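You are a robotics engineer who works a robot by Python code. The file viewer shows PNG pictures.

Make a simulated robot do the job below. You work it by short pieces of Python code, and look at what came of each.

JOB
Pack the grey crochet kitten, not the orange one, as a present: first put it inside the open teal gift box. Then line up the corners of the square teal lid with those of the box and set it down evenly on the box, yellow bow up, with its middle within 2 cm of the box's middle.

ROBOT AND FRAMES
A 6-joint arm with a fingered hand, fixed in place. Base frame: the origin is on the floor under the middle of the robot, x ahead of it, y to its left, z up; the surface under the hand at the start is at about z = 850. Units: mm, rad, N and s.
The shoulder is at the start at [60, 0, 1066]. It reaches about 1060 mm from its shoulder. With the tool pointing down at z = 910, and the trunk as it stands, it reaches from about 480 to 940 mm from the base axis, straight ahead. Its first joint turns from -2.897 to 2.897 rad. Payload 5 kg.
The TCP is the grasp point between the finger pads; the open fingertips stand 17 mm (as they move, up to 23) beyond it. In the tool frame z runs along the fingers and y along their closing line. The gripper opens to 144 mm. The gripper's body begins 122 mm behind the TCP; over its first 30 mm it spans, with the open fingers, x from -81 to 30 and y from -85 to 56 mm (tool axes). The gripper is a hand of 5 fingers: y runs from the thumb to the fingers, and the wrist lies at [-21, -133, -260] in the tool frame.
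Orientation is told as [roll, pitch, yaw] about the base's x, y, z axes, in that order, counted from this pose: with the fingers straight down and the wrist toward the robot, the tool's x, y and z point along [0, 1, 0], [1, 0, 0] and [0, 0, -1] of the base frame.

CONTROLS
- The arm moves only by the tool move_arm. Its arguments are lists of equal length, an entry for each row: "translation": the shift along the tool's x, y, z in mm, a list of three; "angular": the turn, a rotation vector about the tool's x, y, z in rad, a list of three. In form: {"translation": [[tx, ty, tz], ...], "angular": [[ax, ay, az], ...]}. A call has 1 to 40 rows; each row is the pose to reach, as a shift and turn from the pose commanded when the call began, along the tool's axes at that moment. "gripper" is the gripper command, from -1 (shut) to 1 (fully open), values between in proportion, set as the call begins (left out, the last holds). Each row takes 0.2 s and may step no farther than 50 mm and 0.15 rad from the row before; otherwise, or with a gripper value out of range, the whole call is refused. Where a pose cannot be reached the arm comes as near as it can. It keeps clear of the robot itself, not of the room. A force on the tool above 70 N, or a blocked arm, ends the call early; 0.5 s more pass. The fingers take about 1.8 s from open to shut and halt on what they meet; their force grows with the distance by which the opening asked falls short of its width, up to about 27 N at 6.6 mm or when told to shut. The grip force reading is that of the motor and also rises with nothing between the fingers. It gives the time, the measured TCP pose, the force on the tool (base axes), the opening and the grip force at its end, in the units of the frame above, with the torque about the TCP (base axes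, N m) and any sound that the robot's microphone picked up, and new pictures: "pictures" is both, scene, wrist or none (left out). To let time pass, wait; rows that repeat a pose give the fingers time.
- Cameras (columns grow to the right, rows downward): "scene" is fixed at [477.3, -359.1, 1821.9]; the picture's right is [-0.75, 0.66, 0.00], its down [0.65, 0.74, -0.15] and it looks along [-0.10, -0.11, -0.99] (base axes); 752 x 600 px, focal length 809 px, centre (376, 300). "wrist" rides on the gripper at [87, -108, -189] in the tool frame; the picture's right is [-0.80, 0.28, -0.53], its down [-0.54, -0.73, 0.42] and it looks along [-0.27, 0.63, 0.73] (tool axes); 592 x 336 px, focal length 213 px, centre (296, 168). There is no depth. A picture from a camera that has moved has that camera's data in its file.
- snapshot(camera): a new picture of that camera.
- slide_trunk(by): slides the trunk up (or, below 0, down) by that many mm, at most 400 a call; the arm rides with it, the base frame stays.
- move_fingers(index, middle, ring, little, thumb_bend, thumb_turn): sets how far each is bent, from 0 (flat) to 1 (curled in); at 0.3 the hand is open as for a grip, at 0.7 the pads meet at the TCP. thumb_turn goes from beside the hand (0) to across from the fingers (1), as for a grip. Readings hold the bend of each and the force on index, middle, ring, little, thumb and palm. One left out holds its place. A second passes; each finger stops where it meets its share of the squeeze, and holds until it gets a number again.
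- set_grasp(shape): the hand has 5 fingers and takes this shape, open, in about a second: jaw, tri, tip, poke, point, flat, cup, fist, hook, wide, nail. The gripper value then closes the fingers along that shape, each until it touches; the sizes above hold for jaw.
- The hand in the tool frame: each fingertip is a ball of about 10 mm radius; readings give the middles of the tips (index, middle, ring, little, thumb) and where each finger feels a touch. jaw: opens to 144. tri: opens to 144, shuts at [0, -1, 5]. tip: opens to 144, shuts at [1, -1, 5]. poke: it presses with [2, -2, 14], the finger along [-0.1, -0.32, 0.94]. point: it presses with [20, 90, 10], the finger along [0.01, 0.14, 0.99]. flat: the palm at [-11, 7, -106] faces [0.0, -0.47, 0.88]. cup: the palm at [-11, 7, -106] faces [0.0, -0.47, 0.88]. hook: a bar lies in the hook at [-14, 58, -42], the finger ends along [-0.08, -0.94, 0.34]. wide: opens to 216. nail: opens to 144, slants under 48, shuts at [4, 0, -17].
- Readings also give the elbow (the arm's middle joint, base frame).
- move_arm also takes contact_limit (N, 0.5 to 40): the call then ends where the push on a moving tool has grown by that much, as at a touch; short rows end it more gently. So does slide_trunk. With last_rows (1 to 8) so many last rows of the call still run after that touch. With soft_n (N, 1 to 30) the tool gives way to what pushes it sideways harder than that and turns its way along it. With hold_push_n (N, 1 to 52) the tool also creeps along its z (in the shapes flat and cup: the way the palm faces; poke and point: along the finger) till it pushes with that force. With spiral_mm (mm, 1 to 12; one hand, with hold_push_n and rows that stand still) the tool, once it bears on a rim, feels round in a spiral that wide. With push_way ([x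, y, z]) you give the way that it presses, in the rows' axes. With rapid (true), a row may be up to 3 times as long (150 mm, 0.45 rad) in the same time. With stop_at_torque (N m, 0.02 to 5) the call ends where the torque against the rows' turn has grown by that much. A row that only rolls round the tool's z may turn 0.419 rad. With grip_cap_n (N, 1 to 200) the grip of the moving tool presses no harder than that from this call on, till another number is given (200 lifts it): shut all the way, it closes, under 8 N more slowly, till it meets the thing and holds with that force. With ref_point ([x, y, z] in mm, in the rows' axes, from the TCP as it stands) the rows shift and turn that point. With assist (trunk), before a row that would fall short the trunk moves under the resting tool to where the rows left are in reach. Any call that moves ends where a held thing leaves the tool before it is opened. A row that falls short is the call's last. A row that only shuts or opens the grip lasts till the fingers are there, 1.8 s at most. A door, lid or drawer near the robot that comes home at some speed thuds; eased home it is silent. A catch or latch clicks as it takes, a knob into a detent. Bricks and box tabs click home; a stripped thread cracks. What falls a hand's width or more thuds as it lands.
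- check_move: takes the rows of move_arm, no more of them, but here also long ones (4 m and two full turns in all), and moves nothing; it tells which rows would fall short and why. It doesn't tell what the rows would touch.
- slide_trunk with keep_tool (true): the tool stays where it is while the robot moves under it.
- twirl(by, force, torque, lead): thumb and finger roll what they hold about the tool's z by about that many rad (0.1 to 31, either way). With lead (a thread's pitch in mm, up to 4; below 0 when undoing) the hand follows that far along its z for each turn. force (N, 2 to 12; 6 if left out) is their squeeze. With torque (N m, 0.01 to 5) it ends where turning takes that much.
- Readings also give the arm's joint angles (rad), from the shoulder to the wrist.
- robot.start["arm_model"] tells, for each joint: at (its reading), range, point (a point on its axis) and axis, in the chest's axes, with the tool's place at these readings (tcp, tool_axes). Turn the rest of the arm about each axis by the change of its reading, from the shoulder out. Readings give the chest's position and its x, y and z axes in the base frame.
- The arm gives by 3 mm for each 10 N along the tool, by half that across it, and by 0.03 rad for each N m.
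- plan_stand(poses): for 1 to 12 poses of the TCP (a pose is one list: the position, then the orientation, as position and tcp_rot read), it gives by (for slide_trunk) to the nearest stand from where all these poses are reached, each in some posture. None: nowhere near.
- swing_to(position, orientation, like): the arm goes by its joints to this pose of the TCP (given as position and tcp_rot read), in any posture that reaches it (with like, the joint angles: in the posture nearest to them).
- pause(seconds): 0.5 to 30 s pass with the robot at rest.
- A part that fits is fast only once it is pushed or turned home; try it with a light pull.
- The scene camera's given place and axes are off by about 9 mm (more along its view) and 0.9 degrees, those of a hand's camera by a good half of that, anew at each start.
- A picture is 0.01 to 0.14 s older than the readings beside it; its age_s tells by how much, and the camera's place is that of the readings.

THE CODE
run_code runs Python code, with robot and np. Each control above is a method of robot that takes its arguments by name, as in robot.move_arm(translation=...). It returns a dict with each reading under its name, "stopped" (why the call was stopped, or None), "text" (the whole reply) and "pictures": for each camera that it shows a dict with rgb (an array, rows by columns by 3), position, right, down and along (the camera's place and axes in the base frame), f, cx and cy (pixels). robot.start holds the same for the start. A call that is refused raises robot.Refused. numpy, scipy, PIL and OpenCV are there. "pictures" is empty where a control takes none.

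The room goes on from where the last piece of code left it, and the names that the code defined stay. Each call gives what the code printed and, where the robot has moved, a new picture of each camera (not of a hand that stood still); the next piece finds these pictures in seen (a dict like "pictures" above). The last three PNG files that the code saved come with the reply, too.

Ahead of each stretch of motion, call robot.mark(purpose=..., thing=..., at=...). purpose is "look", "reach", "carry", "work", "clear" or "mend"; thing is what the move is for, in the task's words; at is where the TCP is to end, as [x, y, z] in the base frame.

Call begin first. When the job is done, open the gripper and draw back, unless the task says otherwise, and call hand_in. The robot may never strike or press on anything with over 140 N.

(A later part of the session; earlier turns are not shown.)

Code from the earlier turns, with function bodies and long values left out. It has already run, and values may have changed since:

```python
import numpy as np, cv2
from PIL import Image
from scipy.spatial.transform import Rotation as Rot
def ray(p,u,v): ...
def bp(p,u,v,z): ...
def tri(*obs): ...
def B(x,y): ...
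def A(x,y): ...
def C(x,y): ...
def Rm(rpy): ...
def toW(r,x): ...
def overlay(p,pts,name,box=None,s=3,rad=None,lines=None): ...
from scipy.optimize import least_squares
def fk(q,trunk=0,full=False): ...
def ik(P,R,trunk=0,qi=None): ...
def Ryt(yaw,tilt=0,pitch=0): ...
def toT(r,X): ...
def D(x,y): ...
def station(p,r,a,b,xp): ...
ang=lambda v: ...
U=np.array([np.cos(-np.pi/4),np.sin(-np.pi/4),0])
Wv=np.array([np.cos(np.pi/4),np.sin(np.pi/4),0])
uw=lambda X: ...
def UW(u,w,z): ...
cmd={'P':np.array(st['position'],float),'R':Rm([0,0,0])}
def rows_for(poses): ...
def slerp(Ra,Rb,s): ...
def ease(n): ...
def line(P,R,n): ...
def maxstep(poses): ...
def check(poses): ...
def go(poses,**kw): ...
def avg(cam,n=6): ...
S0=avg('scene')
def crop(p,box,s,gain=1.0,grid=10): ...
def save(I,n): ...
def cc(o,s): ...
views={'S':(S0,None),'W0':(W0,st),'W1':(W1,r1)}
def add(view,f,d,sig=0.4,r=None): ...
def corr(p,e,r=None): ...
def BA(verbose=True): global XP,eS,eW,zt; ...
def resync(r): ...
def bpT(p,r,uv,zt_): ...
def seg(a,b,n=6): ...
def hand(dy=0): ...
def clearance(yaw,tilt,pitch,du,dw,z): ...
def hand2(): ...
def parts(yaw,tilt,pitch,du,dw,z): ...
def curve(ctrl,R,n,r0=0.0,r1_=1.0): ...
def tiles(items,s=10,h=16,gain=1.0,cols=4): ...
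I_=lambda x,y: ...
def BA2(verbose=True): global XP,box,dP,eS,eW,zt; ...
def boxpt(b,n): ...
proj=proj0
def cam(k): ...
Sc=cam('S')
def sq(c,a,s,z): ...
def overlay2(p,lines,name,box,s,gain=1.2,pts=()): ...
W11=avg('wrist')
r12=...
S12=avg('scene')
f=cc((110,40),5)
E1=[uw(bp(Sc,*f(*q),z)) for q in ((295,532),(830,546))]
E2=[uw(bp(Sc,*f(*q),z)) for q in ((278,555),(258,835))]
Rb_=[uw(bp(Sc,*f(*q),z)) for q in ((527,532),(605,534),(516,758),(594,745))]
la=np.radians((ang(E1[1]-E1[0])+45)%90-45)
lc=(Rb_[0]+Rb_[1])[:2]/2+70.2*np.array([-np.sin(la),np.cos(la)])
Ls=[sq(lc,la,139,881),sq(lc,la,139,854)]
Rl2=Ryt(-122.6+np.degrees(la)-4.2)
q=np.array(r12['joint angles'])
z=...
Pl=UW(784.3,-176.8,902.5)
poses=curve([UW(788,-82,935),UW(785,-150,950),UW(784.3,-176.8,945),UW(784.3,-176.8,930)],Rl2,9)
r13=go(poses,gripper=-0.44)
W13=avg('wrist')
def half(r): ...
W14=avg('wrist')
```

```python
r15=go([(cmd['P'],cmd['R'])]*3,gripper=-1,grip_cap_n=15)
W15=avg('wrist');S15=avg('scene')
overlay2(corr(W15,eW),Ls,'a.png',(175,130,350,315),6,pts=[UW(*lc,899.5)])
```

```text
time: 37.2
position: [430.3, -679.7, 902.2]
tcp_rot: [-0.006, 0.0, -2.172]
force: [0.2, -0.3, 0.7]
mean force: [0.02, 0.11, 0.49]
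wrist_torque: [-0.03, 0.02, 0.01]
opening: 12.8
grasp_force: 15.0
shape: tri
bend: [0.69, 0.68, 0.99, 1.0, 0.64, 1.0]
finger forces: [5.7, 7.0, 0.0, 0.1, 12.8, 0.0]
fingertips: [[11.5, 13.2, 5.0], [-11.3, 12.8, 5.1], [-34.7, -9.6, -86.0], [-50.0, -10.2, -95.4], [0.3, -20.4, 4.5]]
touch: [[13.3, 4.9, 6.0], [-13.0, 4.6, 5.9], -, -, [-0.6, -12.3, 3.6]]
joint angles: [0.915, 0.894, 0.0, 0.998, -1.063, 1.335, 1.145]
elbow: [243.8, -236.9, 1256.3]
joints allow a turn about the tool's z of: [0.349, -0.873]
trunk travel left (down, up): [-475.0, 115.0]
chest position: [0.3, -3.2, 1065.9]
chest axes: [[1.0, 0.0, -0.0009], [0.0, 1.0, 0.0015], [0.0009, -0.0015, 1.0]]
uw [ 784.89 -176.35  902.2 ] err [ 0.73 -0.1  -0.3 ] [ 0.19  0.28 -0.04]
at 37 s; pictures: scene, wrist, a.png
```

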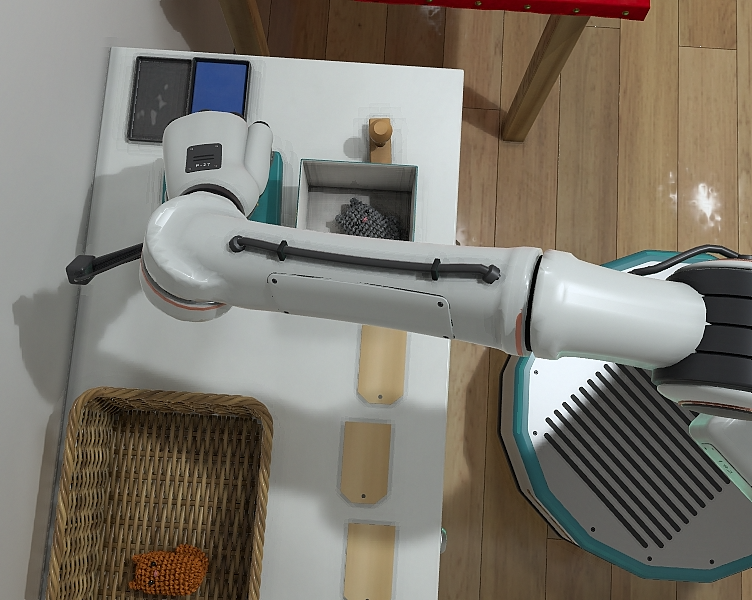

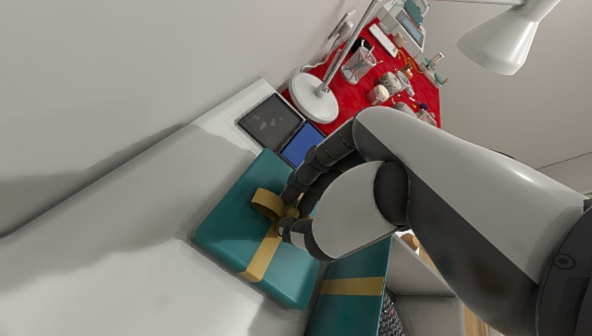

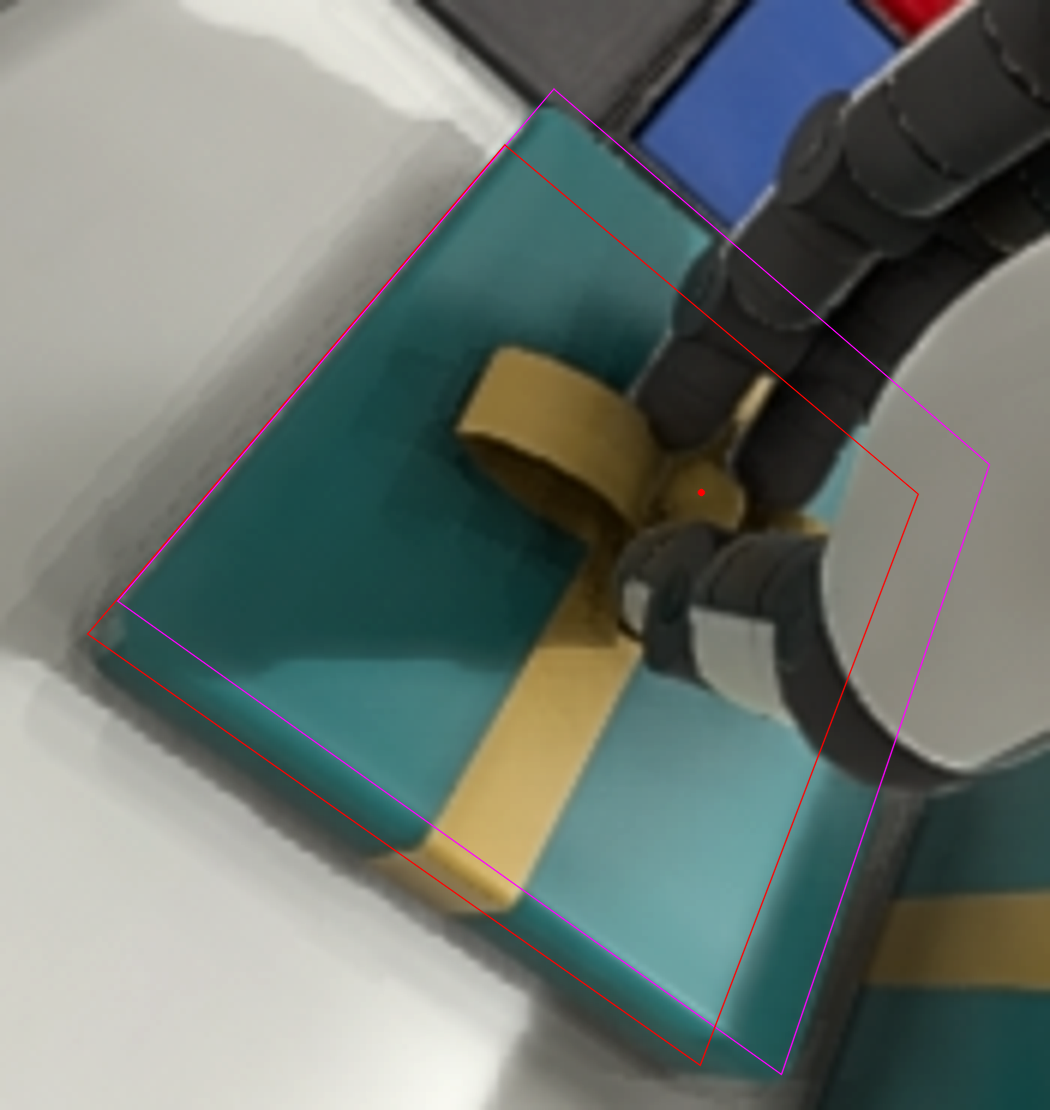

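```python
Rp=Ryt(-126.4)
robot.mark(purpose='carry',thing='square teal lid',at=UW(620.6,-153.5,973).round().tolist())
poses=curve([UW(784.3,-176,975),UW(778,-175,1030),UW(700,-163,1035),UW(628,-154.5,1030),UW(620.6,-153.5,1012)],Rp,15,0.2,0.9)
print(np.array([uw(p[0]) for p in poses]))
t=check(poses)
if 'every row is in reach' in t:
    r16=go(poses)
    W16=avg('wrist');S16=avg('scene')
    save(crop(W16,(160,120,380,336),5,1.3),'a.png')
    save(crop(S16,(260,100,460,320),5,1.1),'b.png')
```

```text
[[ 784.28 -176.71  910.88]
 [ 784.2  -176.57  923.08]
 [ 783.91 -176.37  938.86]
 [ 783.15 -176.08  957.78]
 [ 781.22 -175.63  979.24]
 [ 775.94 -174.71 1002.09]
 [ 761.37 -172.45 1021.44]
 [ 738.33 -168.97 1030.37]
 [ 714.   -165.47 1032.8 ]
 [ 690.7  -162.31 1032.84]
 [ 669.35 -159.56 1031.85]
 [ 650.71 -157.23 1029.41]
 [ 635.68 -155.38 1025.08]
 [ 625.39 -154.11 1018.77]
 [ 620.6  -153.5  1012.  ]]
steps (np.float64(24.952095853906346), 0.004545086964429662)
every row is in reach
fingertips at the last pose, as now bent (base frame): [[333.0, -564.0, 1007.0], [314.0, -550.0, 1007.0], [309.0, -518.0, 1098.0], [296.0, -508.0, 1107.0], [343.0, -531.0, 1008.0]]
time: 41.4
position: [331.4, -545.3, 1013.2]
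tcp_rot: [-0.005, 0.005, -2.202]
force: [0.1, 0.2, 0.0]
wrist_torque: [-0.01, -0.02, -0.01]
opening: 11.0
grasp_force: 15.1
shape: tri
bend: [0.68, 0.68, 1.0, 1.0, 0.65, 1.0]
finger forces: [5.7, 7.4, 0.0, 0.0, 13.1, 0.1]
fingertips: [[12.2, 12.4, 5.9], [-12.6, 13.6, 6.0], [-36.6, -6.1, -93.1], [-52.1, -6.7, -100.3], [-0.3, -19.5, 3.4]]
touch: [[12.8, 6.1, 6.9], [-12.8, 6.3, 7.3], -, -, [-1.2, -10.0, 5.8]]
joint angles: [0.909, 0.312, 0.0, 1.641, -1.065, 1.304, 1.225]
elbow: [149.9, -114.4, 1390.2]
joints allow a turn about the tool's z of: [1.396, -0.873]
trunk travel left (down, up): [-475.0, 115.0]
chest position: [0.5, -0.2, 1065.2]
chest axes: [[1.0, 0.0, -0.0005], [0.0, 1.0, 0.001], [0.0005, -0.001, 1.0]]
uw [ 619.92 -151.25 1013.2 ] err [1.11 2.07 1.2 ] [0.4  0.06 0.24]
at 41 s; pictures: scene, wrist, a.png, b.png
```

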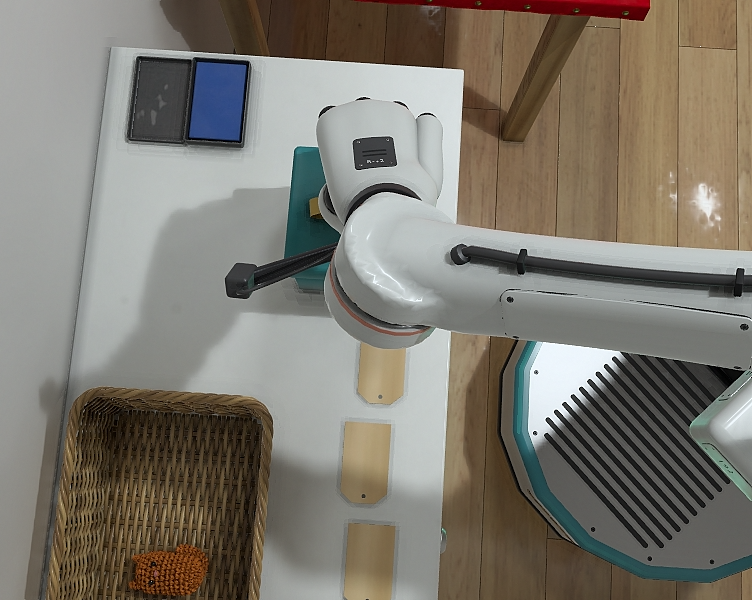

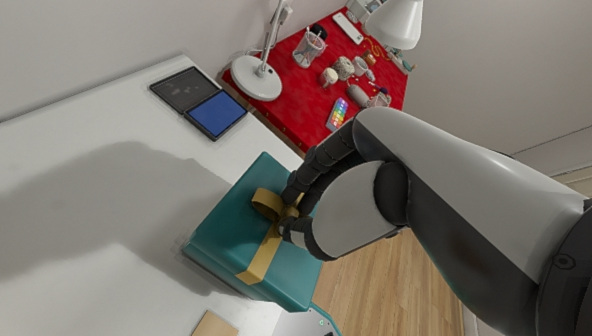

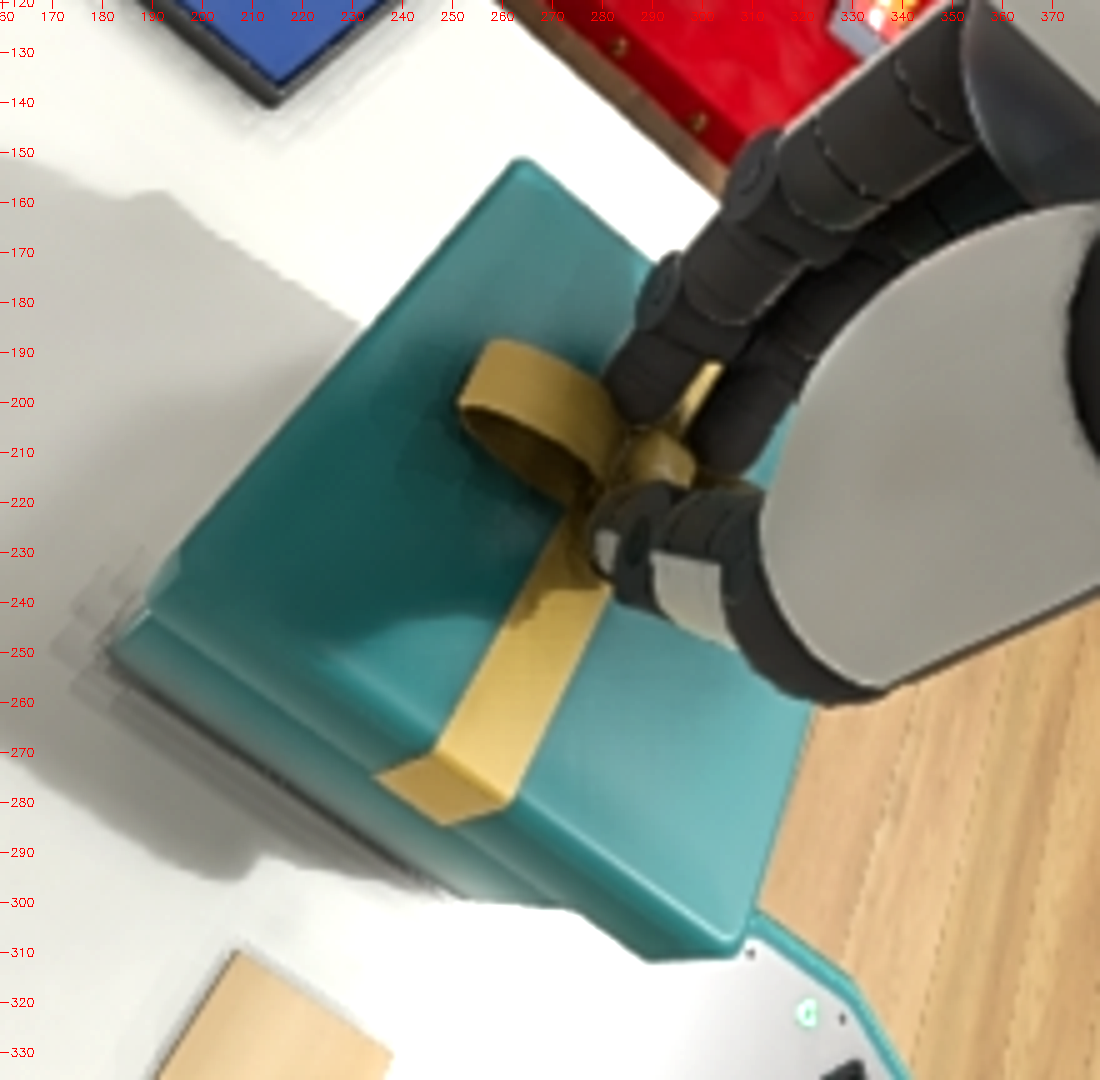

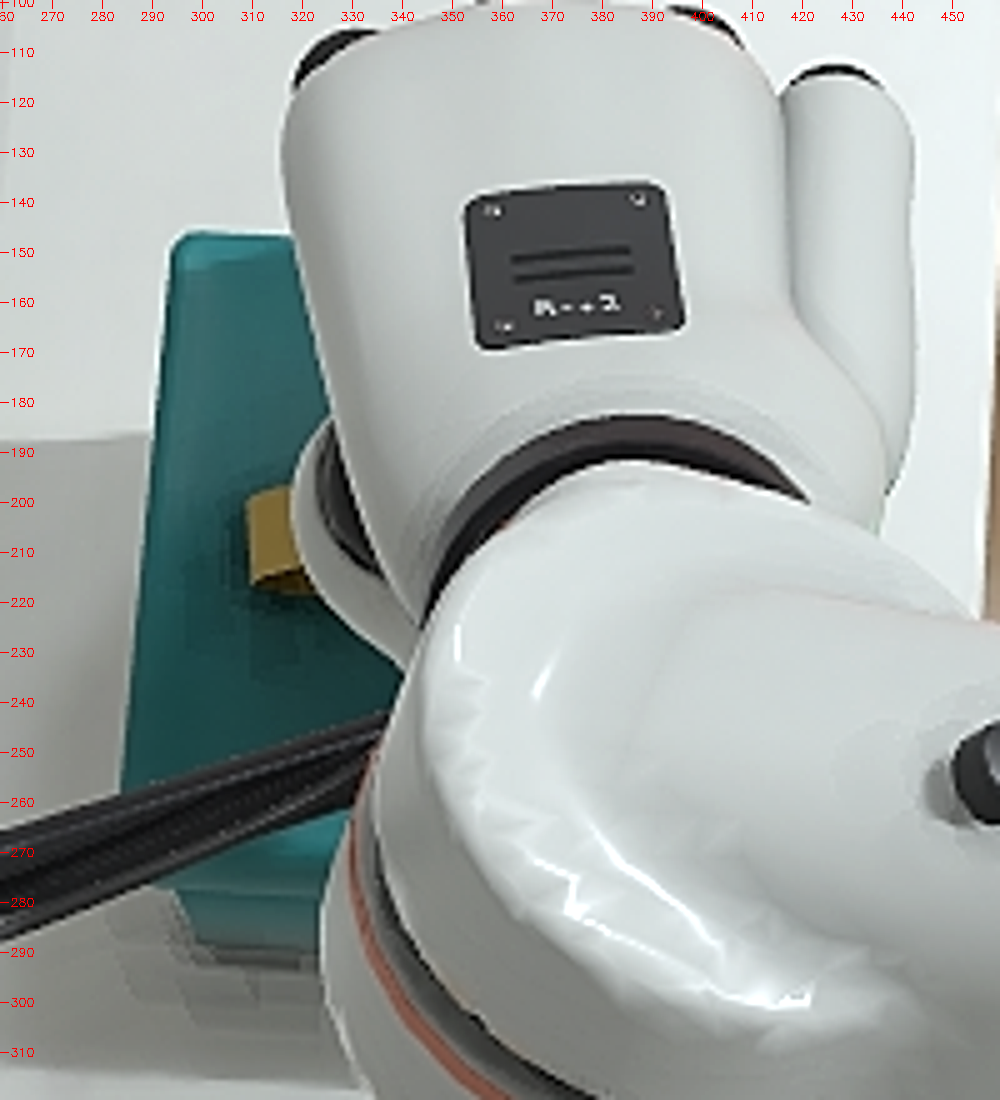

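```python
from scipy.ndimage import map_coordinates, gaussian_filter1d
Muw=np.array([U,Wv,[0,0,1]]).T
def lidpose(x): return Muw@np.array(x[:3]),Muw@Rot.from_rotvec([0,0,x[5]]).as_matrix()@Rot.from_rotvec([x[3],x[4],0]).as_matrix()
def seg_def(m,k):
    S,r,Hh,rw,rz,ry=m;h=S/2;a=h-r
    return {'far':((a,-a,-r),(a,a,-r),r),'near':((-a,-a,-r),(-a,a,-r),r),'mw':((-a,-a,-r),(a,-a,-r),r),
      'pwb':((-a,h,-Hh),(a,h,-Hh),0),'nb':((-h,-a,-Hh),(-h,a,-Hh),0),'rf':((rw,-ry,rz),(rw,ry,rz),0),'rn':((-rw,-ry,rz),(-rw,ry,rz),0),
      'vf':((rw,ry,-Hh),(rw,ry,rz),0),'vn':((-rw,ry,-Hh),(-rw,ry,rz),0),'rb':((-rw,ry,-Hh),(rw,ry,-Hh),0),
      'cnp':((-a,a,-Hh),(-a,a,-r),r)}[k]
def silh(c,x,m,k):
    a,b,r=seg_def(m,k);P,R=lidpose(x);A_=P+R@np.array(a,float);B_=P+R@np.array(b,float)
    n=np.cross(B_-A_,A_-c['position']);n/=np.linalg.norm(n)
    if r and n@((A_+B_)/2-(P+R@np.array([0,0,-14])))<0: n=-n
    return A_+n*r,B_+n*r
def edgepts(c,x,m,k,t0,t1,n=12,w=3.0):
    A_,B_=silh(c,x,m,k);out=[];im=c['rgb'].astype(float)
    pa,pb=proj(c,A_),proj(c,B_);d=(pb-pa)/np.linalg.norm(pb-pa);nn=np.array([-d[1],d[0]])
    ss=np.arange(-w-1,w+1.01,0.1)
    for t in np.linspace(t0,t1,n):
        p=proj(c,A_+(B_-A_)*t);prof=0
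        for o in (-1,0,1):
            Q=p+o*d+ss[:,None]*nn-.5
            prof=prof+np.array([map_coordinates(im[...,ch],[Q[:,1],Q[:,0]],order=1) for ch in range(3)])
        g=np.linalg.norm(gaussian_filter1d(prof,5,axis=1,order=1),axis=0);g[:10]=0;g[-10:]=0
        out.append(p+ss[g.argmax()]*nn)
    return np.array(out)
def eres(c,x,m,k,pts):
    A_,B_=silh(c,x,m,k);pa,pb=proj(c,A_),proj(c,B_);d=(pb-pa)/np.linalg.norm(pb-pa)
    return (pts-pa)@np.array([-d[1],d[0]])
m0=np.array([139,4,29,9.1,0.5,70.2])
LP={'A':np.array([787.1,-76.7,883.3,0,0,np.radians(4.2)]),'B':np.array([784.4,-176,883.3,0,0,np.radians(2.35)]),'C':np.array([619.6,-148,995,0.03,0,np.radians(0.5)])}
wr=[('far',.05,.95),('mw',.6,.95),('near',.65,.95),('rf',.72,.97),('rn',.76,.97),('vf',.25,.75),('vn',.25,.75),('rb',.2,.8),('cnp',.15,.85)]
EV=[('S0',cam('S'),'A',[('far',.03,.97),('mw',.03,.4),('mw',.62,.97),('nb',.1,.9),('rf',.03,.35),('rf',.65,.97),('rn',.03,.35),('rn',.65,.97)]),
    ('W10',cam('W10'),'A',wr),
    ('S12',corr(S12,eS),'B',[('far',.03,.45),('mw',.03,.3),('nb',.1,.9),('rf',.03,.35),('rn',.03,.35)]),
    ('W13',corr(W13,eW),'B',wr),('W14',corr(W14,eW),'B',wr),
    ('W16',corr(W16,eW),'C',wr+[('pwb',.03,.2)]),('S16',corr(S16,eS),'C',[('far',.03,.85),('mw',.84,.98)])]
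def extract(EV,m,w): return [(nm,c,lp,k,edgepts(c,LP[lp],m,k,t0,t1,max(4,int(14*(t1-t0))),w)) for nm,c,lp,L in EV for k,t0,t1 in L]
def show(nm,ED,box,s,name,m):
    x0,y0,x1,y1=box;c=[e[1] for e in ED if e[0]==nm][0]
    I=np.clip(np.array(Image.fromarray(c['rgb'][y0:y1,x0:x1]).resize(((x1-x0)*s,(y1-y0)*s),Image.BICUBIC))*1.3,0,255).astype(np.uint8).copy()
    f=lambda p:tuple(int(round(a*8)) for a in (p-[x0,y0])*s-.5)
    for n_,c,lp,k,pts in ED:
        if n_!=nm: continue
        A_,B_=silh(c,LP[lp],m,k);cv2.line(I,f(proj(c,A_)),f(proj(c,B_)),(255,0,255),1,cv2.LINE_AA,3)
        for p in pts: cv2.circle(I,f(p),16,(255,0,0),-1,cv2.LINE_AA,3)
    save(I,name)
def fitlid(ED,m):
    def un(z): return z[:6],{'A':np.r_[z[6:8],z[9],0,0,z[8]],'B':np.r_[z[10:12],z[9],0,0,z[12]],'C':z[13:19]}
    def res(z):
        m,L=un(z)
        return np.r_[np.concatenate([eres(c,L[lp],m,k,p) for nm,c,lp,k,p in ED])/0.4,(z[9]-m[2]-854)/0.5,(m-m0)/[2,1.5,3,1,0.5,1]]
    z=np.r_[m,LP['A'][[0,1,5,2]],LP['B'][[0,1,5]],LP['C']]
    s=least_squares(res,z,loss='soft_l1',x_scale='jac');m,L=un(s.x);LP.update(L)
    sd=np.sqrt(np.diag(np.linalg.inv(s.jac.T@s.jac)))
    print('m',m);[print(k,v[:3],np.degrees(v[3:])) for k,v in L.items()];print('sd',sd[13:16],np.degrees(sd[16:19]))
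    return m
m=m0.copy()
for w in (3.5,2,1.5):
    ED=extract(EV,m,w);m=fitlid(ED,m)
for nm,c,lp,k,p in ED: e=eres(c,LP[lp],m,k,p);print(nm,k,round(e.mean(),2),round(e.std(),2),end=' | ')
show('W16',ED,(175,140,335,320),6,'a.png',m);show('W14',ED,(175,140,335,320),6,'b.png',m);show('S16',ED,(270,135,350,300),6,'c.png',m)
```

```text
m [137.92   1.19  38.12   9.13   0.7   71.4 ]
A [787.76 -77.32 883.71] [0.   0.   4.37]
B [ 785.19 -176.42  883.71] [0.   0.   2.04]
C [ 620.53 -148.86  992.89] [5.56 1.57 0.47]
sd [0.13 0.22 0.58] [0.48 0.45 0.12]
m [138.05   1.46  36.95   9.14   0.54  71.64]
A [787.74 -77.33 883.63] [0.   0.   4.39]
B [ 785.12 -176.32  883.63] [0.   0.   2.11]
C [ 620.44 -149.15  992.48] [6.37 1.31 0.33]
sd [0.13 0.24 0.56] [0.52 0.42 0.13]
m [138.03   1.37  37.18   9.13   0.49  71.59]
A [787.75 -77.36 883.6 ] [0.   0.   4.38]
B [ 785.14 -176.32  883.6 ] [0.   0.   2.13]
C [ 620.47 -149.2   992.6 ] [6.5  1.41 0.34]
sd [0.13 0.23 0.56] [0.51 0.41 0.12]
S0 far 0.25 0.13 | S0 mw -0.08 0.1 | S0 mw 0.14 0.11 | S0 nb 0.06 0.19 | S0 rf -0.21 0.08 | S0 rf -0.18 0.11 | S0 rn -0.17 0.15 | S0 rn -0.18 0.13 | W10 far -0.13 0.11 | W10 mw -0.67 0.05 | W10 near -0.06 0.21 | W10 rf -0.26 0.08 | W10 rn -0.34 0.0 | W10 vf -0.29 0.05 | W10 vn -0.35 0.82 | W10 rb -1.53 0.0 | W10 cnp -0.16 0.12 | S12 far 0.09 0.08 | S12 mw 0.16 0.13 | S12 nb 0.01 0.14 | S12 rf -0.18 0.13 | S12 rn -0.21 0.13 | W13 far -0.2 0.14 | W13 mw -0.4 0.21 | W13 near -0.37 0.23 | W13 rf -0.22 0.12 | W13 rn -0.28 0.05 | W13 vf 0.11 0.62 | W13 vn 0.06 0.89 | W13 rb -1.04 0.09 | W13 cnp 0.17 0.11 | W14 far 0.2 0.11 | W14 mw 0.1 0.14 | W14 near -0.45 0.61 | W14 rf 0.05 0.04 | W14 rn -0.03 0.0 | W14 vf -0.23 1.11 | W14 vn -0.36 1.0 | W14 rb -0.25 0.05 | W14 cnp -0.69 0.11 | W16 far -0.23 0.17 | W16 mw -0.63 0.07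 | W16 near 0.37 0.27 | W16 rf 0.03 0.08 | W16 rn 0.13 0.14 | W16 vf 0.12 0.17 | W16 vn 0.11 0.13 | W16 rb 1.48 0.0 | W16 cnp 0.27 0.23 | W16 pwb -0.26 0.72 | S16 far 0.34 0.16 | S16 mw -0.01 0.14 |
at 41 s; pictures: a.png, b.png, c.png
```

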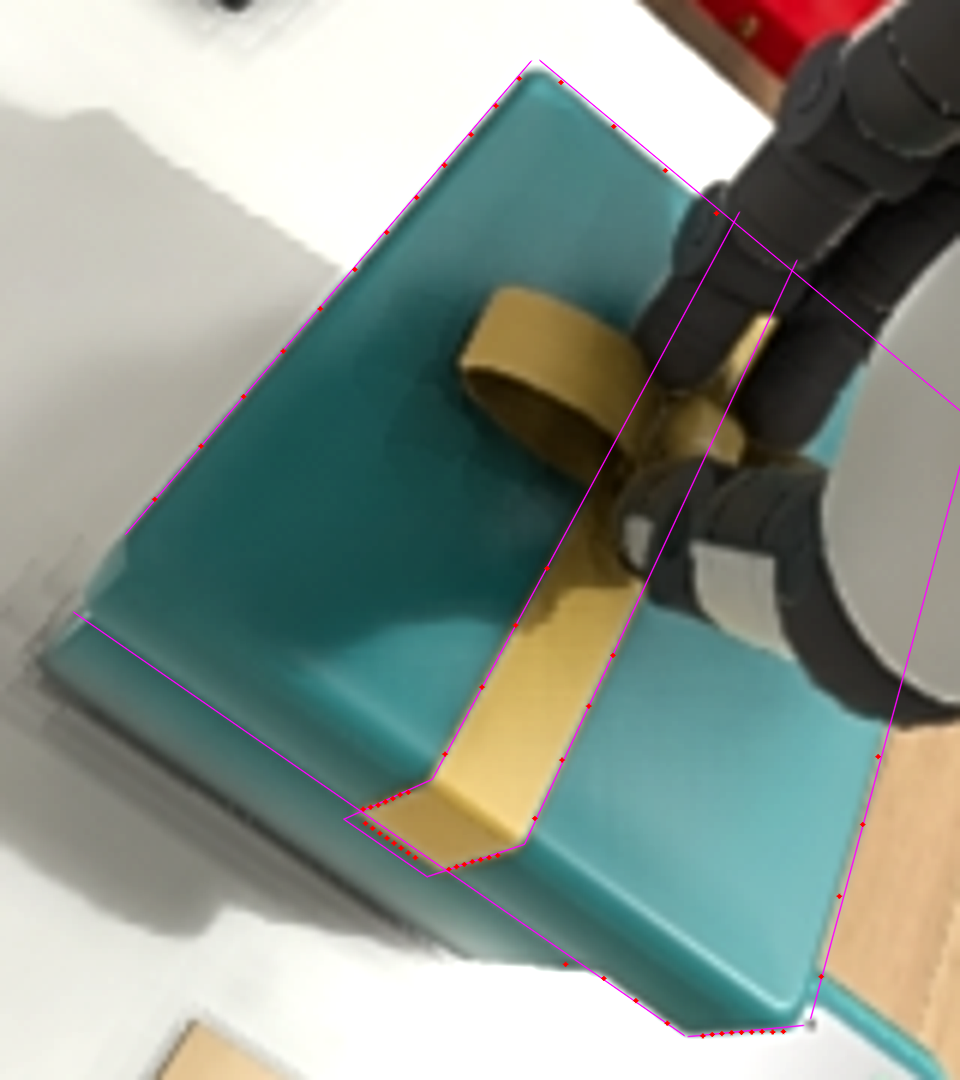

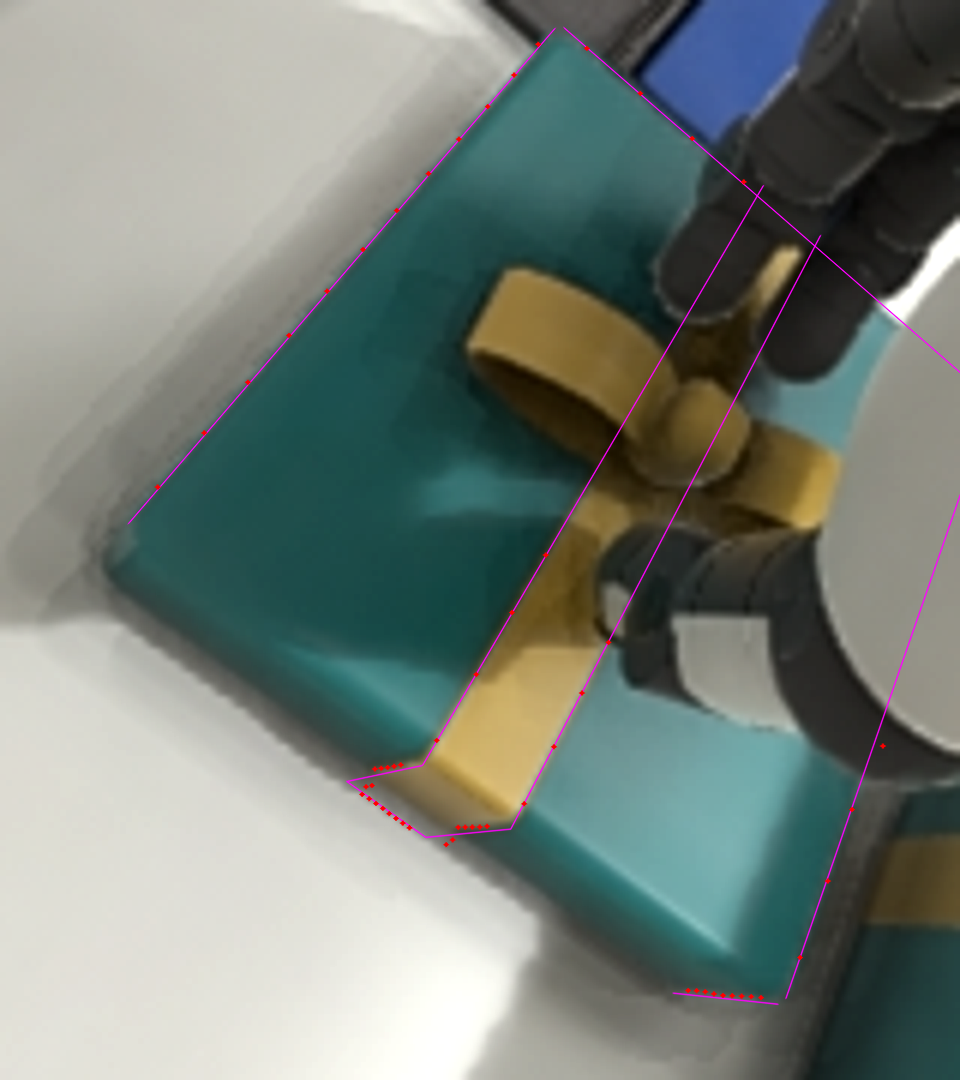

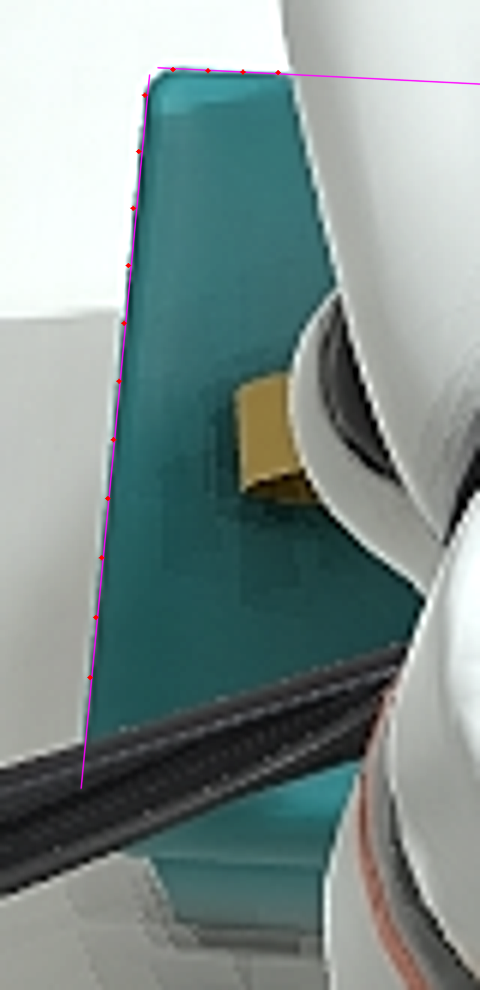

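```python
def seg_def(m,k):
    S,r,Hh,rw,rz,ry,Hr,rc=m;h=S/2;a=h-r;b=h-rc
    return {'far':((a,-b,-r),(a,b,-r),r),'near':((-a,-b,-r),(-a,b,-r),r),'mw':((-b,-a,-r),(b,-a,-r),r),
      'pwb':((-b,h,-Hh),(b,h,-Hh),0),'nb':((-h,-b,-Hh),(-h,b,-Hh),0),'rf':((rw,-ry,rz),(rw,ry,rz),0),'rn':((-rw,-ry,rz),(-rw,ry,rz),0),
      'vf':((rw,ry,-Hr),(rw,ry,rz),0),'vn':((-rw,ry,-Hr),(-rw,ry,rz),0),'rb':((-rw,ry,-Hr),(rw,ry,-Hr),0),'rm':((-rw,-ry,rz),(rw,-ry,rz),0),
      'cnp':((-b,b,-Hh),(-b,b,-r),rc)}[k]
def edgepts(c,x,m,k,t0,t1,n=12,w=3.0):
    A_,B_=silh(c,x,m,k);out=[];im=c['rgb'].astype(float)
    if k in ('vf','vn','rb','rf','rn','rm'): im=(im[...,0]-im[...,2])[...,None]
    elif k=='pwb' and c['f']>0: im=((im[...,1]+im[...,2])/2-im[...,0])[...,None]
    pa,pb=proj(c,A_),proj(c,B_);d=(pb-pa)/np.linalg.norm(pb-pa);nn=np.array([-d[1],d[0]])
    ss=np.arange(-w-1,w+1.01,0.1)
    for t in np.linspace(t0,t1,n):
        p=proj(c,A_+(B_-A_)*t);prof=0
        for o in (-1,0,1):
            Q=p+o*d+ss[:,None]*nn-.5
            prof=prof+np.array([map_coordinates(im[...,ch],[Q[:,1],Q[:,0]],order=1) for ch in range(im.shape[2])])
        g=np.linalg.norm(gaussian_filter1d(prof,5,axis=1,order=1),axis=0);g[:10]=0;g[-10:]=0
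        out.append(p+ss[g.argmax()]*nn)
    return np.array(out)
m0=np.array([140,4,29.5,9.1,0.5,70.5,28,4])
wr=[('far',.05,.95),('mw',.68,.95),('near',.72,.95),('rf',.72,.95),('rn',.76,.95),('vf',.3,.7),('vn',.3,.7),('rb',.2,.8),('cnp',.15,.85)]
EV=[('S0',cam('S'),'A',[('far',.03,.97),('mw',.03,.4),('mw',.62,.97),('nb',.1,.9),('rf',.03,.35),('rf',.65,.97),('rn',.03,.35),('rn',.65,.97),('rm',.2,.8),('pwb',.05,.35),('pwb',.65,.95)]),
    ('W10',cam('W10'),'A',wr+[('pwb',.05,.35),('pwb',.65,.95)]),
    ('W11',corr(W11,eW),'B',[('far',.05,.95),('mw',.75,.95),('vf',.2,.7),('vn',.2,.7),('rb',.2,.8),('pwb',.62,.95)]),
    ('S12',corr(S12,eS),'B',[('far',.03,.45),('mw',.03,.3),('nb',.1,.9),('rf',.03,.35),('rn',.03,.35)]),
    ('W13',corr(W13,eW),'B',wr+[('pwb',.05,.35),('pwb',.65,.95)]),('W14',corr(W14,eW),'B',wr+[('pwb',.05,.35),('pwb',.65,.95)]),
    ('W16',corr(W16,eW),'C',wr+[('pwb',.01,.14)]),('S16',corr(S16,eS),'C',[('far',.03,.85),('mw',.86,.99)])]
def fitlid(ED,m):
    def un(z):
        m=z[:8].copy();m[2]=z[11]-854
        return m,{'A':np.r_[z[8:10],z[11],0,0,z[10]],'B':np.r_[z[12:14],z[11],0,0,z[14]],'C':z[15:21]}
    def res(z):
        m,L=un(z)
        return np.r_[np.concatenate([eres(c,L[lp],m,k,p) for nm,c,lp,k,p in ED])/0.4,(z[:8]-m0)/[2,1.5,3,1,0.3,1,3,1.5]]
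    z=np.r_[m,LP['A'][[0,1,5,2]],LP['B'][[0,1,5]],LP['C']]
    s=least_squares(res,z,loss='soft_l1',x_scale='jac');m,L=un(s.x);LP.update(L)
    sd=np.sqrt(np.diag(np.linalg.inv(s.jac.T@s.jac)))
    print('m',m);[print(k,v[:3],np.degrees(v[3:])) for k,v in L.items()];print('sd',sd[15:18],np.degrees(sd[18:21]))
    return m
m=m0.copy()
for w in (3,2,2):
    ED=extract(EV,m,w);m=fitlid(ED,m)
for nm,c,lp,k,p in ED: e=eres(c,LP[lp],m,k,p);print(nm,k,round(e.mean(),2),round(e.std(),2),end=' | ')
show('W16',ED,(175,140,335,320),6,'a.png',m);show('W14',ED,(175,140,335,320),6,'b.png',m);show('W11',ED,(235,105,345,235),8,'c.png',m)
```

```text
m [138.58   0.08  28.32   9.26   0.87  70.24  29.66   3.74]
A [787.49 -77.39 882.32] [0.   0.   4.42]
B [ 784.84 -176.38  882.32] [0.   0.   2.19]
C [ 620.18 -147.86  991.25] [6.15 0.29 0.45]
sd [0.11 0.17 0.64] [0.45 0.41 0.1 ]
m [138.61  -0.01  28.17   9.27   1.02  70.22  29.5    3.88]
A [787.49 -77.37 882.17] [0.   0.   4.42]
B [ 784.83 -176.31  882.17] [0.   0.   2.18]
C [ 620.16 -147.8   991.  ] [5.97 0.15 0.47]
sd [0.11 0.18 0.77] [0.47 0.42 0.11]
m [138.61  -0.04  28.16   9.27   1.03  70.23  29.43   3.93]
A [787.49 -77.36 882.16] [0.   0.   4.41]
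B [ 784.84 -176.3   882.16] [0.   0.   2.19]
C [ 620.15 -147.8   990.99] [5.97 0.1  0.45]
sd [0.11 0.18 0.78] [0.47 0.42 0.11]
S0 far 0.29 0.14 | S0 mw -0.25 0.1 | S0 mw 0.08 0.04 | S0 nb -0.2 0.19 | S0 rf 0.03 0.08 | S0 rf 0.12 0.11 | S0 rn 0.31 0.07 | S0 rn 0.35 0.05 | S0 rm -0.3 0.0 | S0 pwb 1.77 0.05 | S0 pwb 1.88 0.08 | W10 far -0.16 0.09 | W10 mw -0.53 0.04 | W10 near 0.08 0.04 | W10 rf -0.28 0.04 | W10 rn -0.18 0.04 | W10 vf -0.01 0.06 | W10 vn 0.18 0.0 | W10 rb 0.26 0.67 | W10 cnp 0.18 0.11 | W10 pwb 1.04 0.84 | W10 pwb 0.31 0.31 | W11 far -0.16 0.77 | W11 mw -0.7 0.16 | W11 vf 0.15 0.08 | W11 vn 0.39 0.0 | W11 rb 0.03 0.07 | W11 pwb -0.74 0.11 | S12 far 0.21 0.13 | S12 mw 0.0 0.1 | S12 nb -0.21 0.16 | S12 rf 0.04 0.05 | S12 rn 0.27 0.08 | W13 far -0.14 0.13 | W13 mw -0.27 0.13 | W13 near -0.22 0.16 | W13 rf -0.21 0.0 | W13 rn -0.12 0.04 | W13 vf 0.05 0.05 | W13 vn 0.38 0.0 | W13 rb -0.25 0.18 | W13 cnp 0.44 0.09 | W13 pwb 0.26 0.96 | W13 pwb -0.11 0.11 | W14 far 0.14 0.18 | W14 mw 0.65 0.78 | W14 near 0.36 0.22 | W14 rf 0.07 0.04 | W14 rn 0.18 0.08 | W14 vf -0.43 0.04 | W14 vn -0.2 0.07 | W14 rb 0.44 0.19 | W14 cnp -0.38 0.11 | W14 pwb 0.13 0.15 | W14 pwb 0.24 0.08 | W16 far -0.24 0.24 | W16 mw -0.4 0.05 | W16 near 0.08 0.85 | W16 rf 0.0 0.12 | W16 rn 0.03 0.08 | W16 vf 0.01 0.07 | W16 vn 0.2 0.0 | W16 rb -0.17 0.05 | W16 cnp -0.12 0.08 | W16 pwb 0.16 0.04 | S16 far 0.21 0.12 | S16 mw 0.49 0.11 |
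at 41 s; pictures: a.png, b.png, c.png
```

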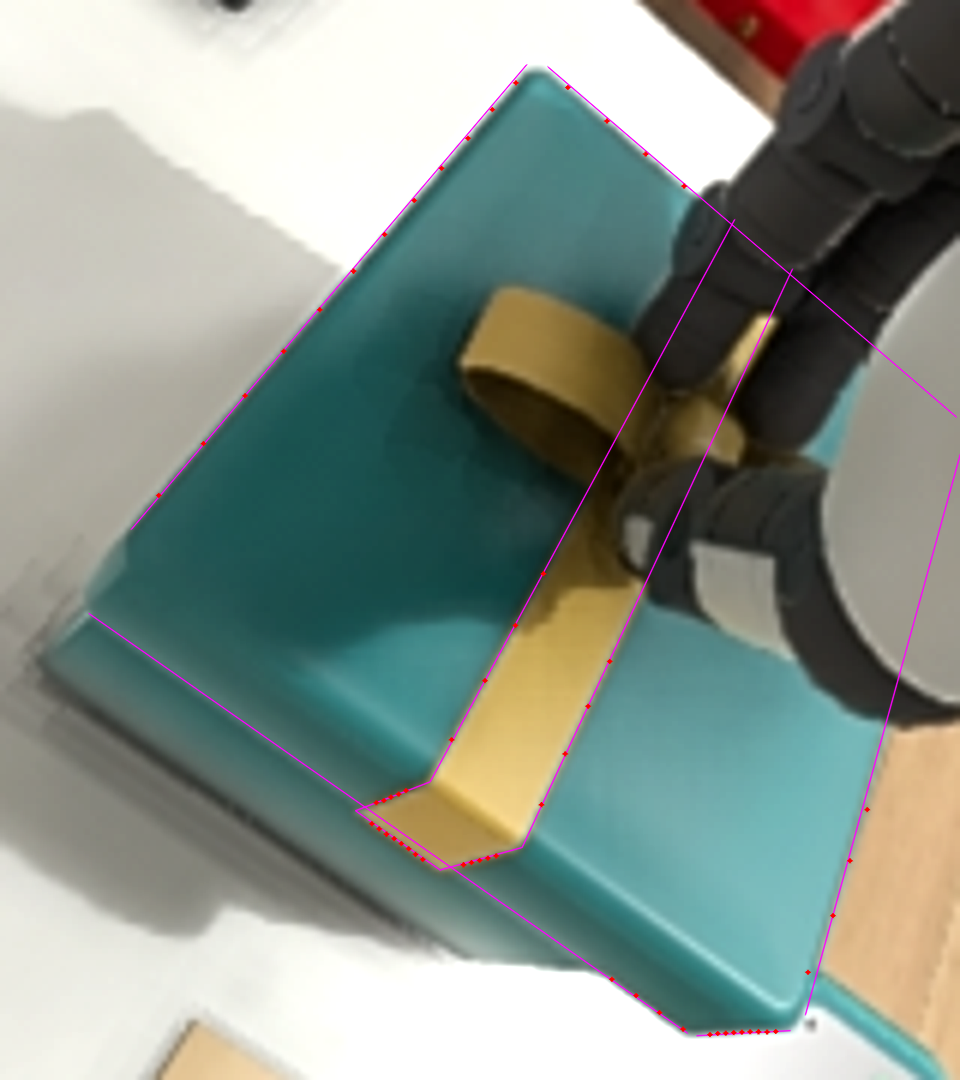

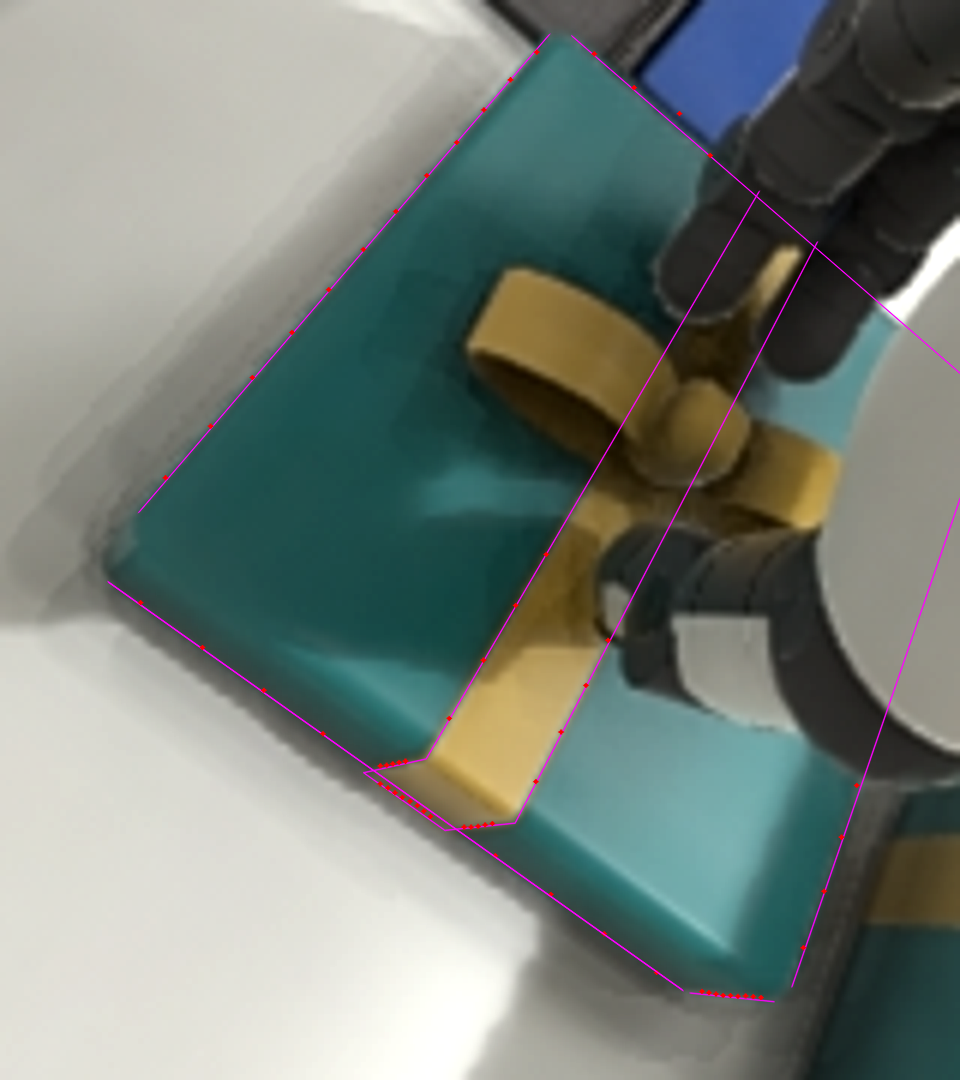

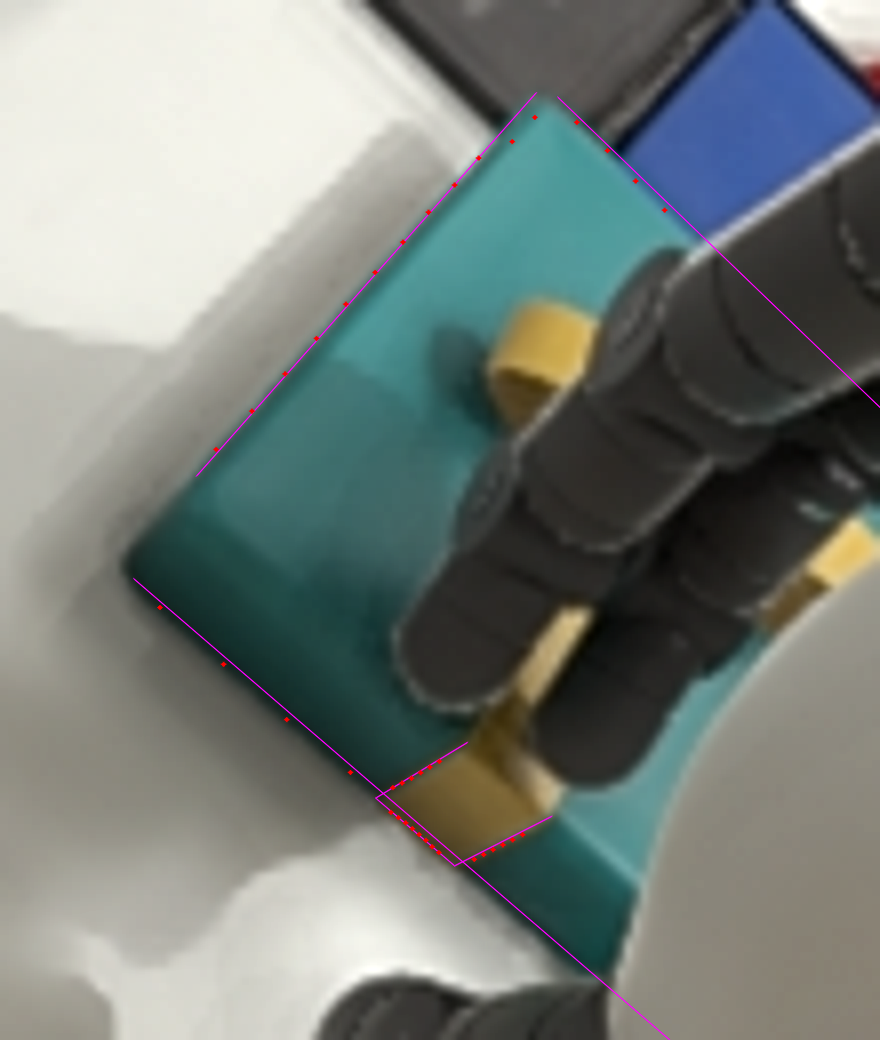

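```python
W16c=corr(W16,eW)
L_=[(W16,proj(W16c,XP[n]),n) for n in ('ink1','ink2','ink3','t1a','t1b')]+[(W16,proj(W16c,boxpt(box,n)),n) for n in ('cc_fp','cc_np')]+[(S16,proj(Sc,boxpt(box,'cc_fp')),'S')]
save(tiles(L_,gain=1.2),'a.png');print([(l,np.round(uv,1)) for _,uv,l in L_])
```

```text
[('ink1', array([215.1, 135.7])), ('ink2', array([187.2, 112.1])), ('ink3', array([222.1,  89.8])), ('t1a', array([206.9, 309.9])), ('t1b', array([238.3, 330.6])), ('cc_fp', array([180.5, 250. ])), ('cc_np', array([252.4, 299.7])), ('S', array([299.6, 288.7]))]
at 41 s; pictures: a.png
```

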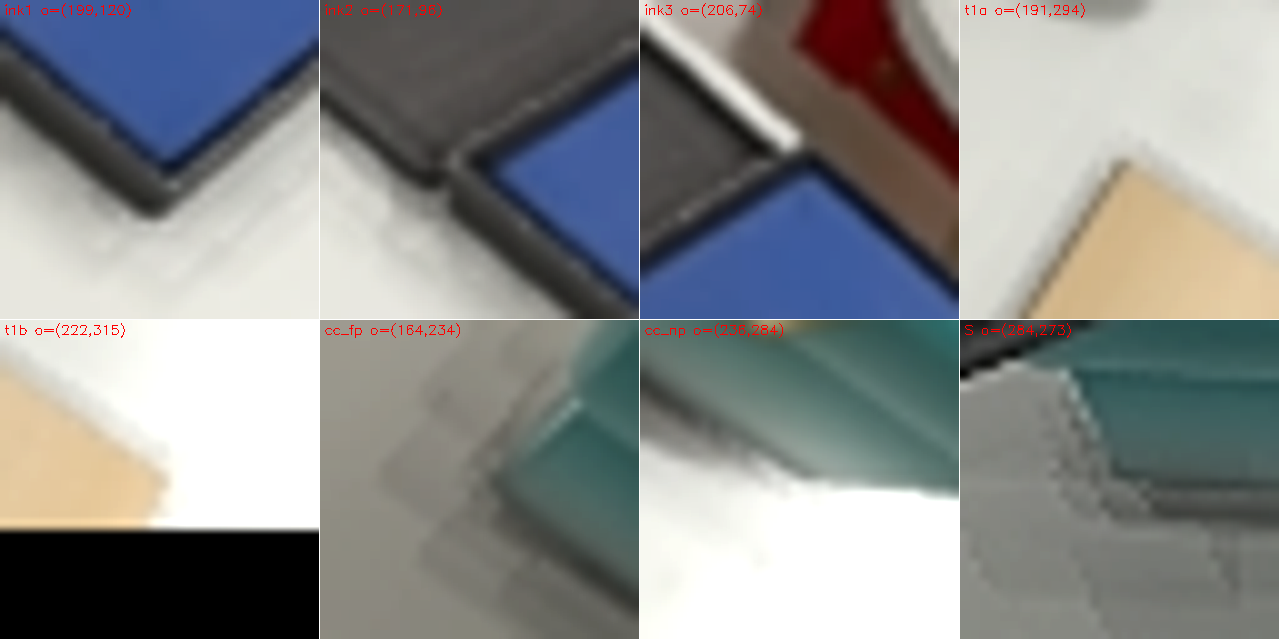

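```python
views['W16']=(W16,r16)
add('W16',I_,{'ink1':(215.7,136.5),'ink2':(188,113),'ink3':(222.8,90.7),'t1a':(207.7,310),'t1b':(239,331)})
add('W16',I_,{'cc_fp':(181.3,250),'cc_np':(252.8,299.9)},0.7)
add('S',cc((260,100),5),{'Ts4':(493,210),'Ts3':(639,199),'Ts2':(505,326),'Ts1':(657,314)},0.5,r16)
BA2(False);print(dP[r16['time']][:3],np.degrees(dP[r16['time']][3:]))
def recam(EV):
    pics={'S0':S0,'S12':S12,'S16':S16,'W11':W11,'W13':W13,'W14':W14}
    return [(nm,cam(nm) if nm in views else corr(pics[nm],eS if nm[0]=='S' else eW),lp,L) for nm,c,lp,L in EV]
EV=recam(EV)
for w in (2,2):
    ED=extract(EV,m,w);m=fitlid(ED,m)
bc=np.mean([uw(boxpt(box,'c_'+k)) for k in ('np','nm','fp','fm')],0);ba=box[2]+np.radians(0.25);print('box',bc,np.degrees(ba))
def handfor(x,ztop):
    Pl_,Rl_=lidpose(x);Pt,Rt=lidpose([bc[0],bc[1],ztop,0,0,ba]);dR=Rt@Rl_.T
    return Pt-Pl_,dR,Pl_
dt,dR,Pl_=handfor(LP['C'],985)
Pm=np.array(r16['position']);Pn=Pl_+dt+dR@(Pm-Pl_)
print(uw(Pm),uw(Pn),np.degrees(Rot.from_matrix(Muw.T@dR@Muw).as_rotvec()))
print(ik(Pn,dR@Rp,0,np.array(r16['joint angles'])))
```

```text
cost 113.361263619195 218 
eS [-0.28  1.33  5.59] [ 0.68  0.64 -0.09] eW [  1.91   0.32 -10.93] [-0.03 -0.15 -0.1 ] [0.64 0.54 0.63] zt 855.349580978971 0.8792012866078285
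box [ 619.13 -149.46    0.    130.18  950.59  854.12] 0.10944213315648384 [0.3  0.29 0.   0.24 0.85 0.97]
  res W7 bb_np [-0.73 -1.22]
known res [0.89 0.05 0.52 0.51 0.82 0.76 0.44 1.11]
[ 0.02 -0.19  0.19] [-0.06 -0.16  0.06]
m [138.99   0.97  28.31   9.28   0.7   70.33  29.78   4.48]
A [787.29 -77.34 882.31] [0.   0.   4.39]
B [ 784.78 -176.42  882.31] [0.   0.   2.12]
C [ 620.13 -148.03  991.07] [5.73 0.41 0.41]
sd [0.11 0.16 0.53] [0.41 0.41 0.1 ]
m [138.99   0.89  28.29   9.28   0.7   70.3   29.79   4.53]
A [787.29 -77.34 882.29] [0.  0.  4.4]
B [ 784.77 -176.4   882.29] [0.   0.   2.12]
C [ 620.11 -148.05  991.01] [5.76 0.42 0.41]
sd [0.11 0.16 0.53] [0.41 0.41 0.1 ]
box [ 619.78 -149.71  950.59] 0.3594421331564838
[ 619.92 -151.25 1013.2 ] [ 619.41 -150.67 1007.4 ] [-5.75 -0.46 -0.05]
(array([ 0.86,  0.32,  0.  ,  1.69, -1.2 ,  1.32,  1.35]), np.float64(1.8225025379832792e-13))
at 41 s; pictures: none, as the robot has not moved
```

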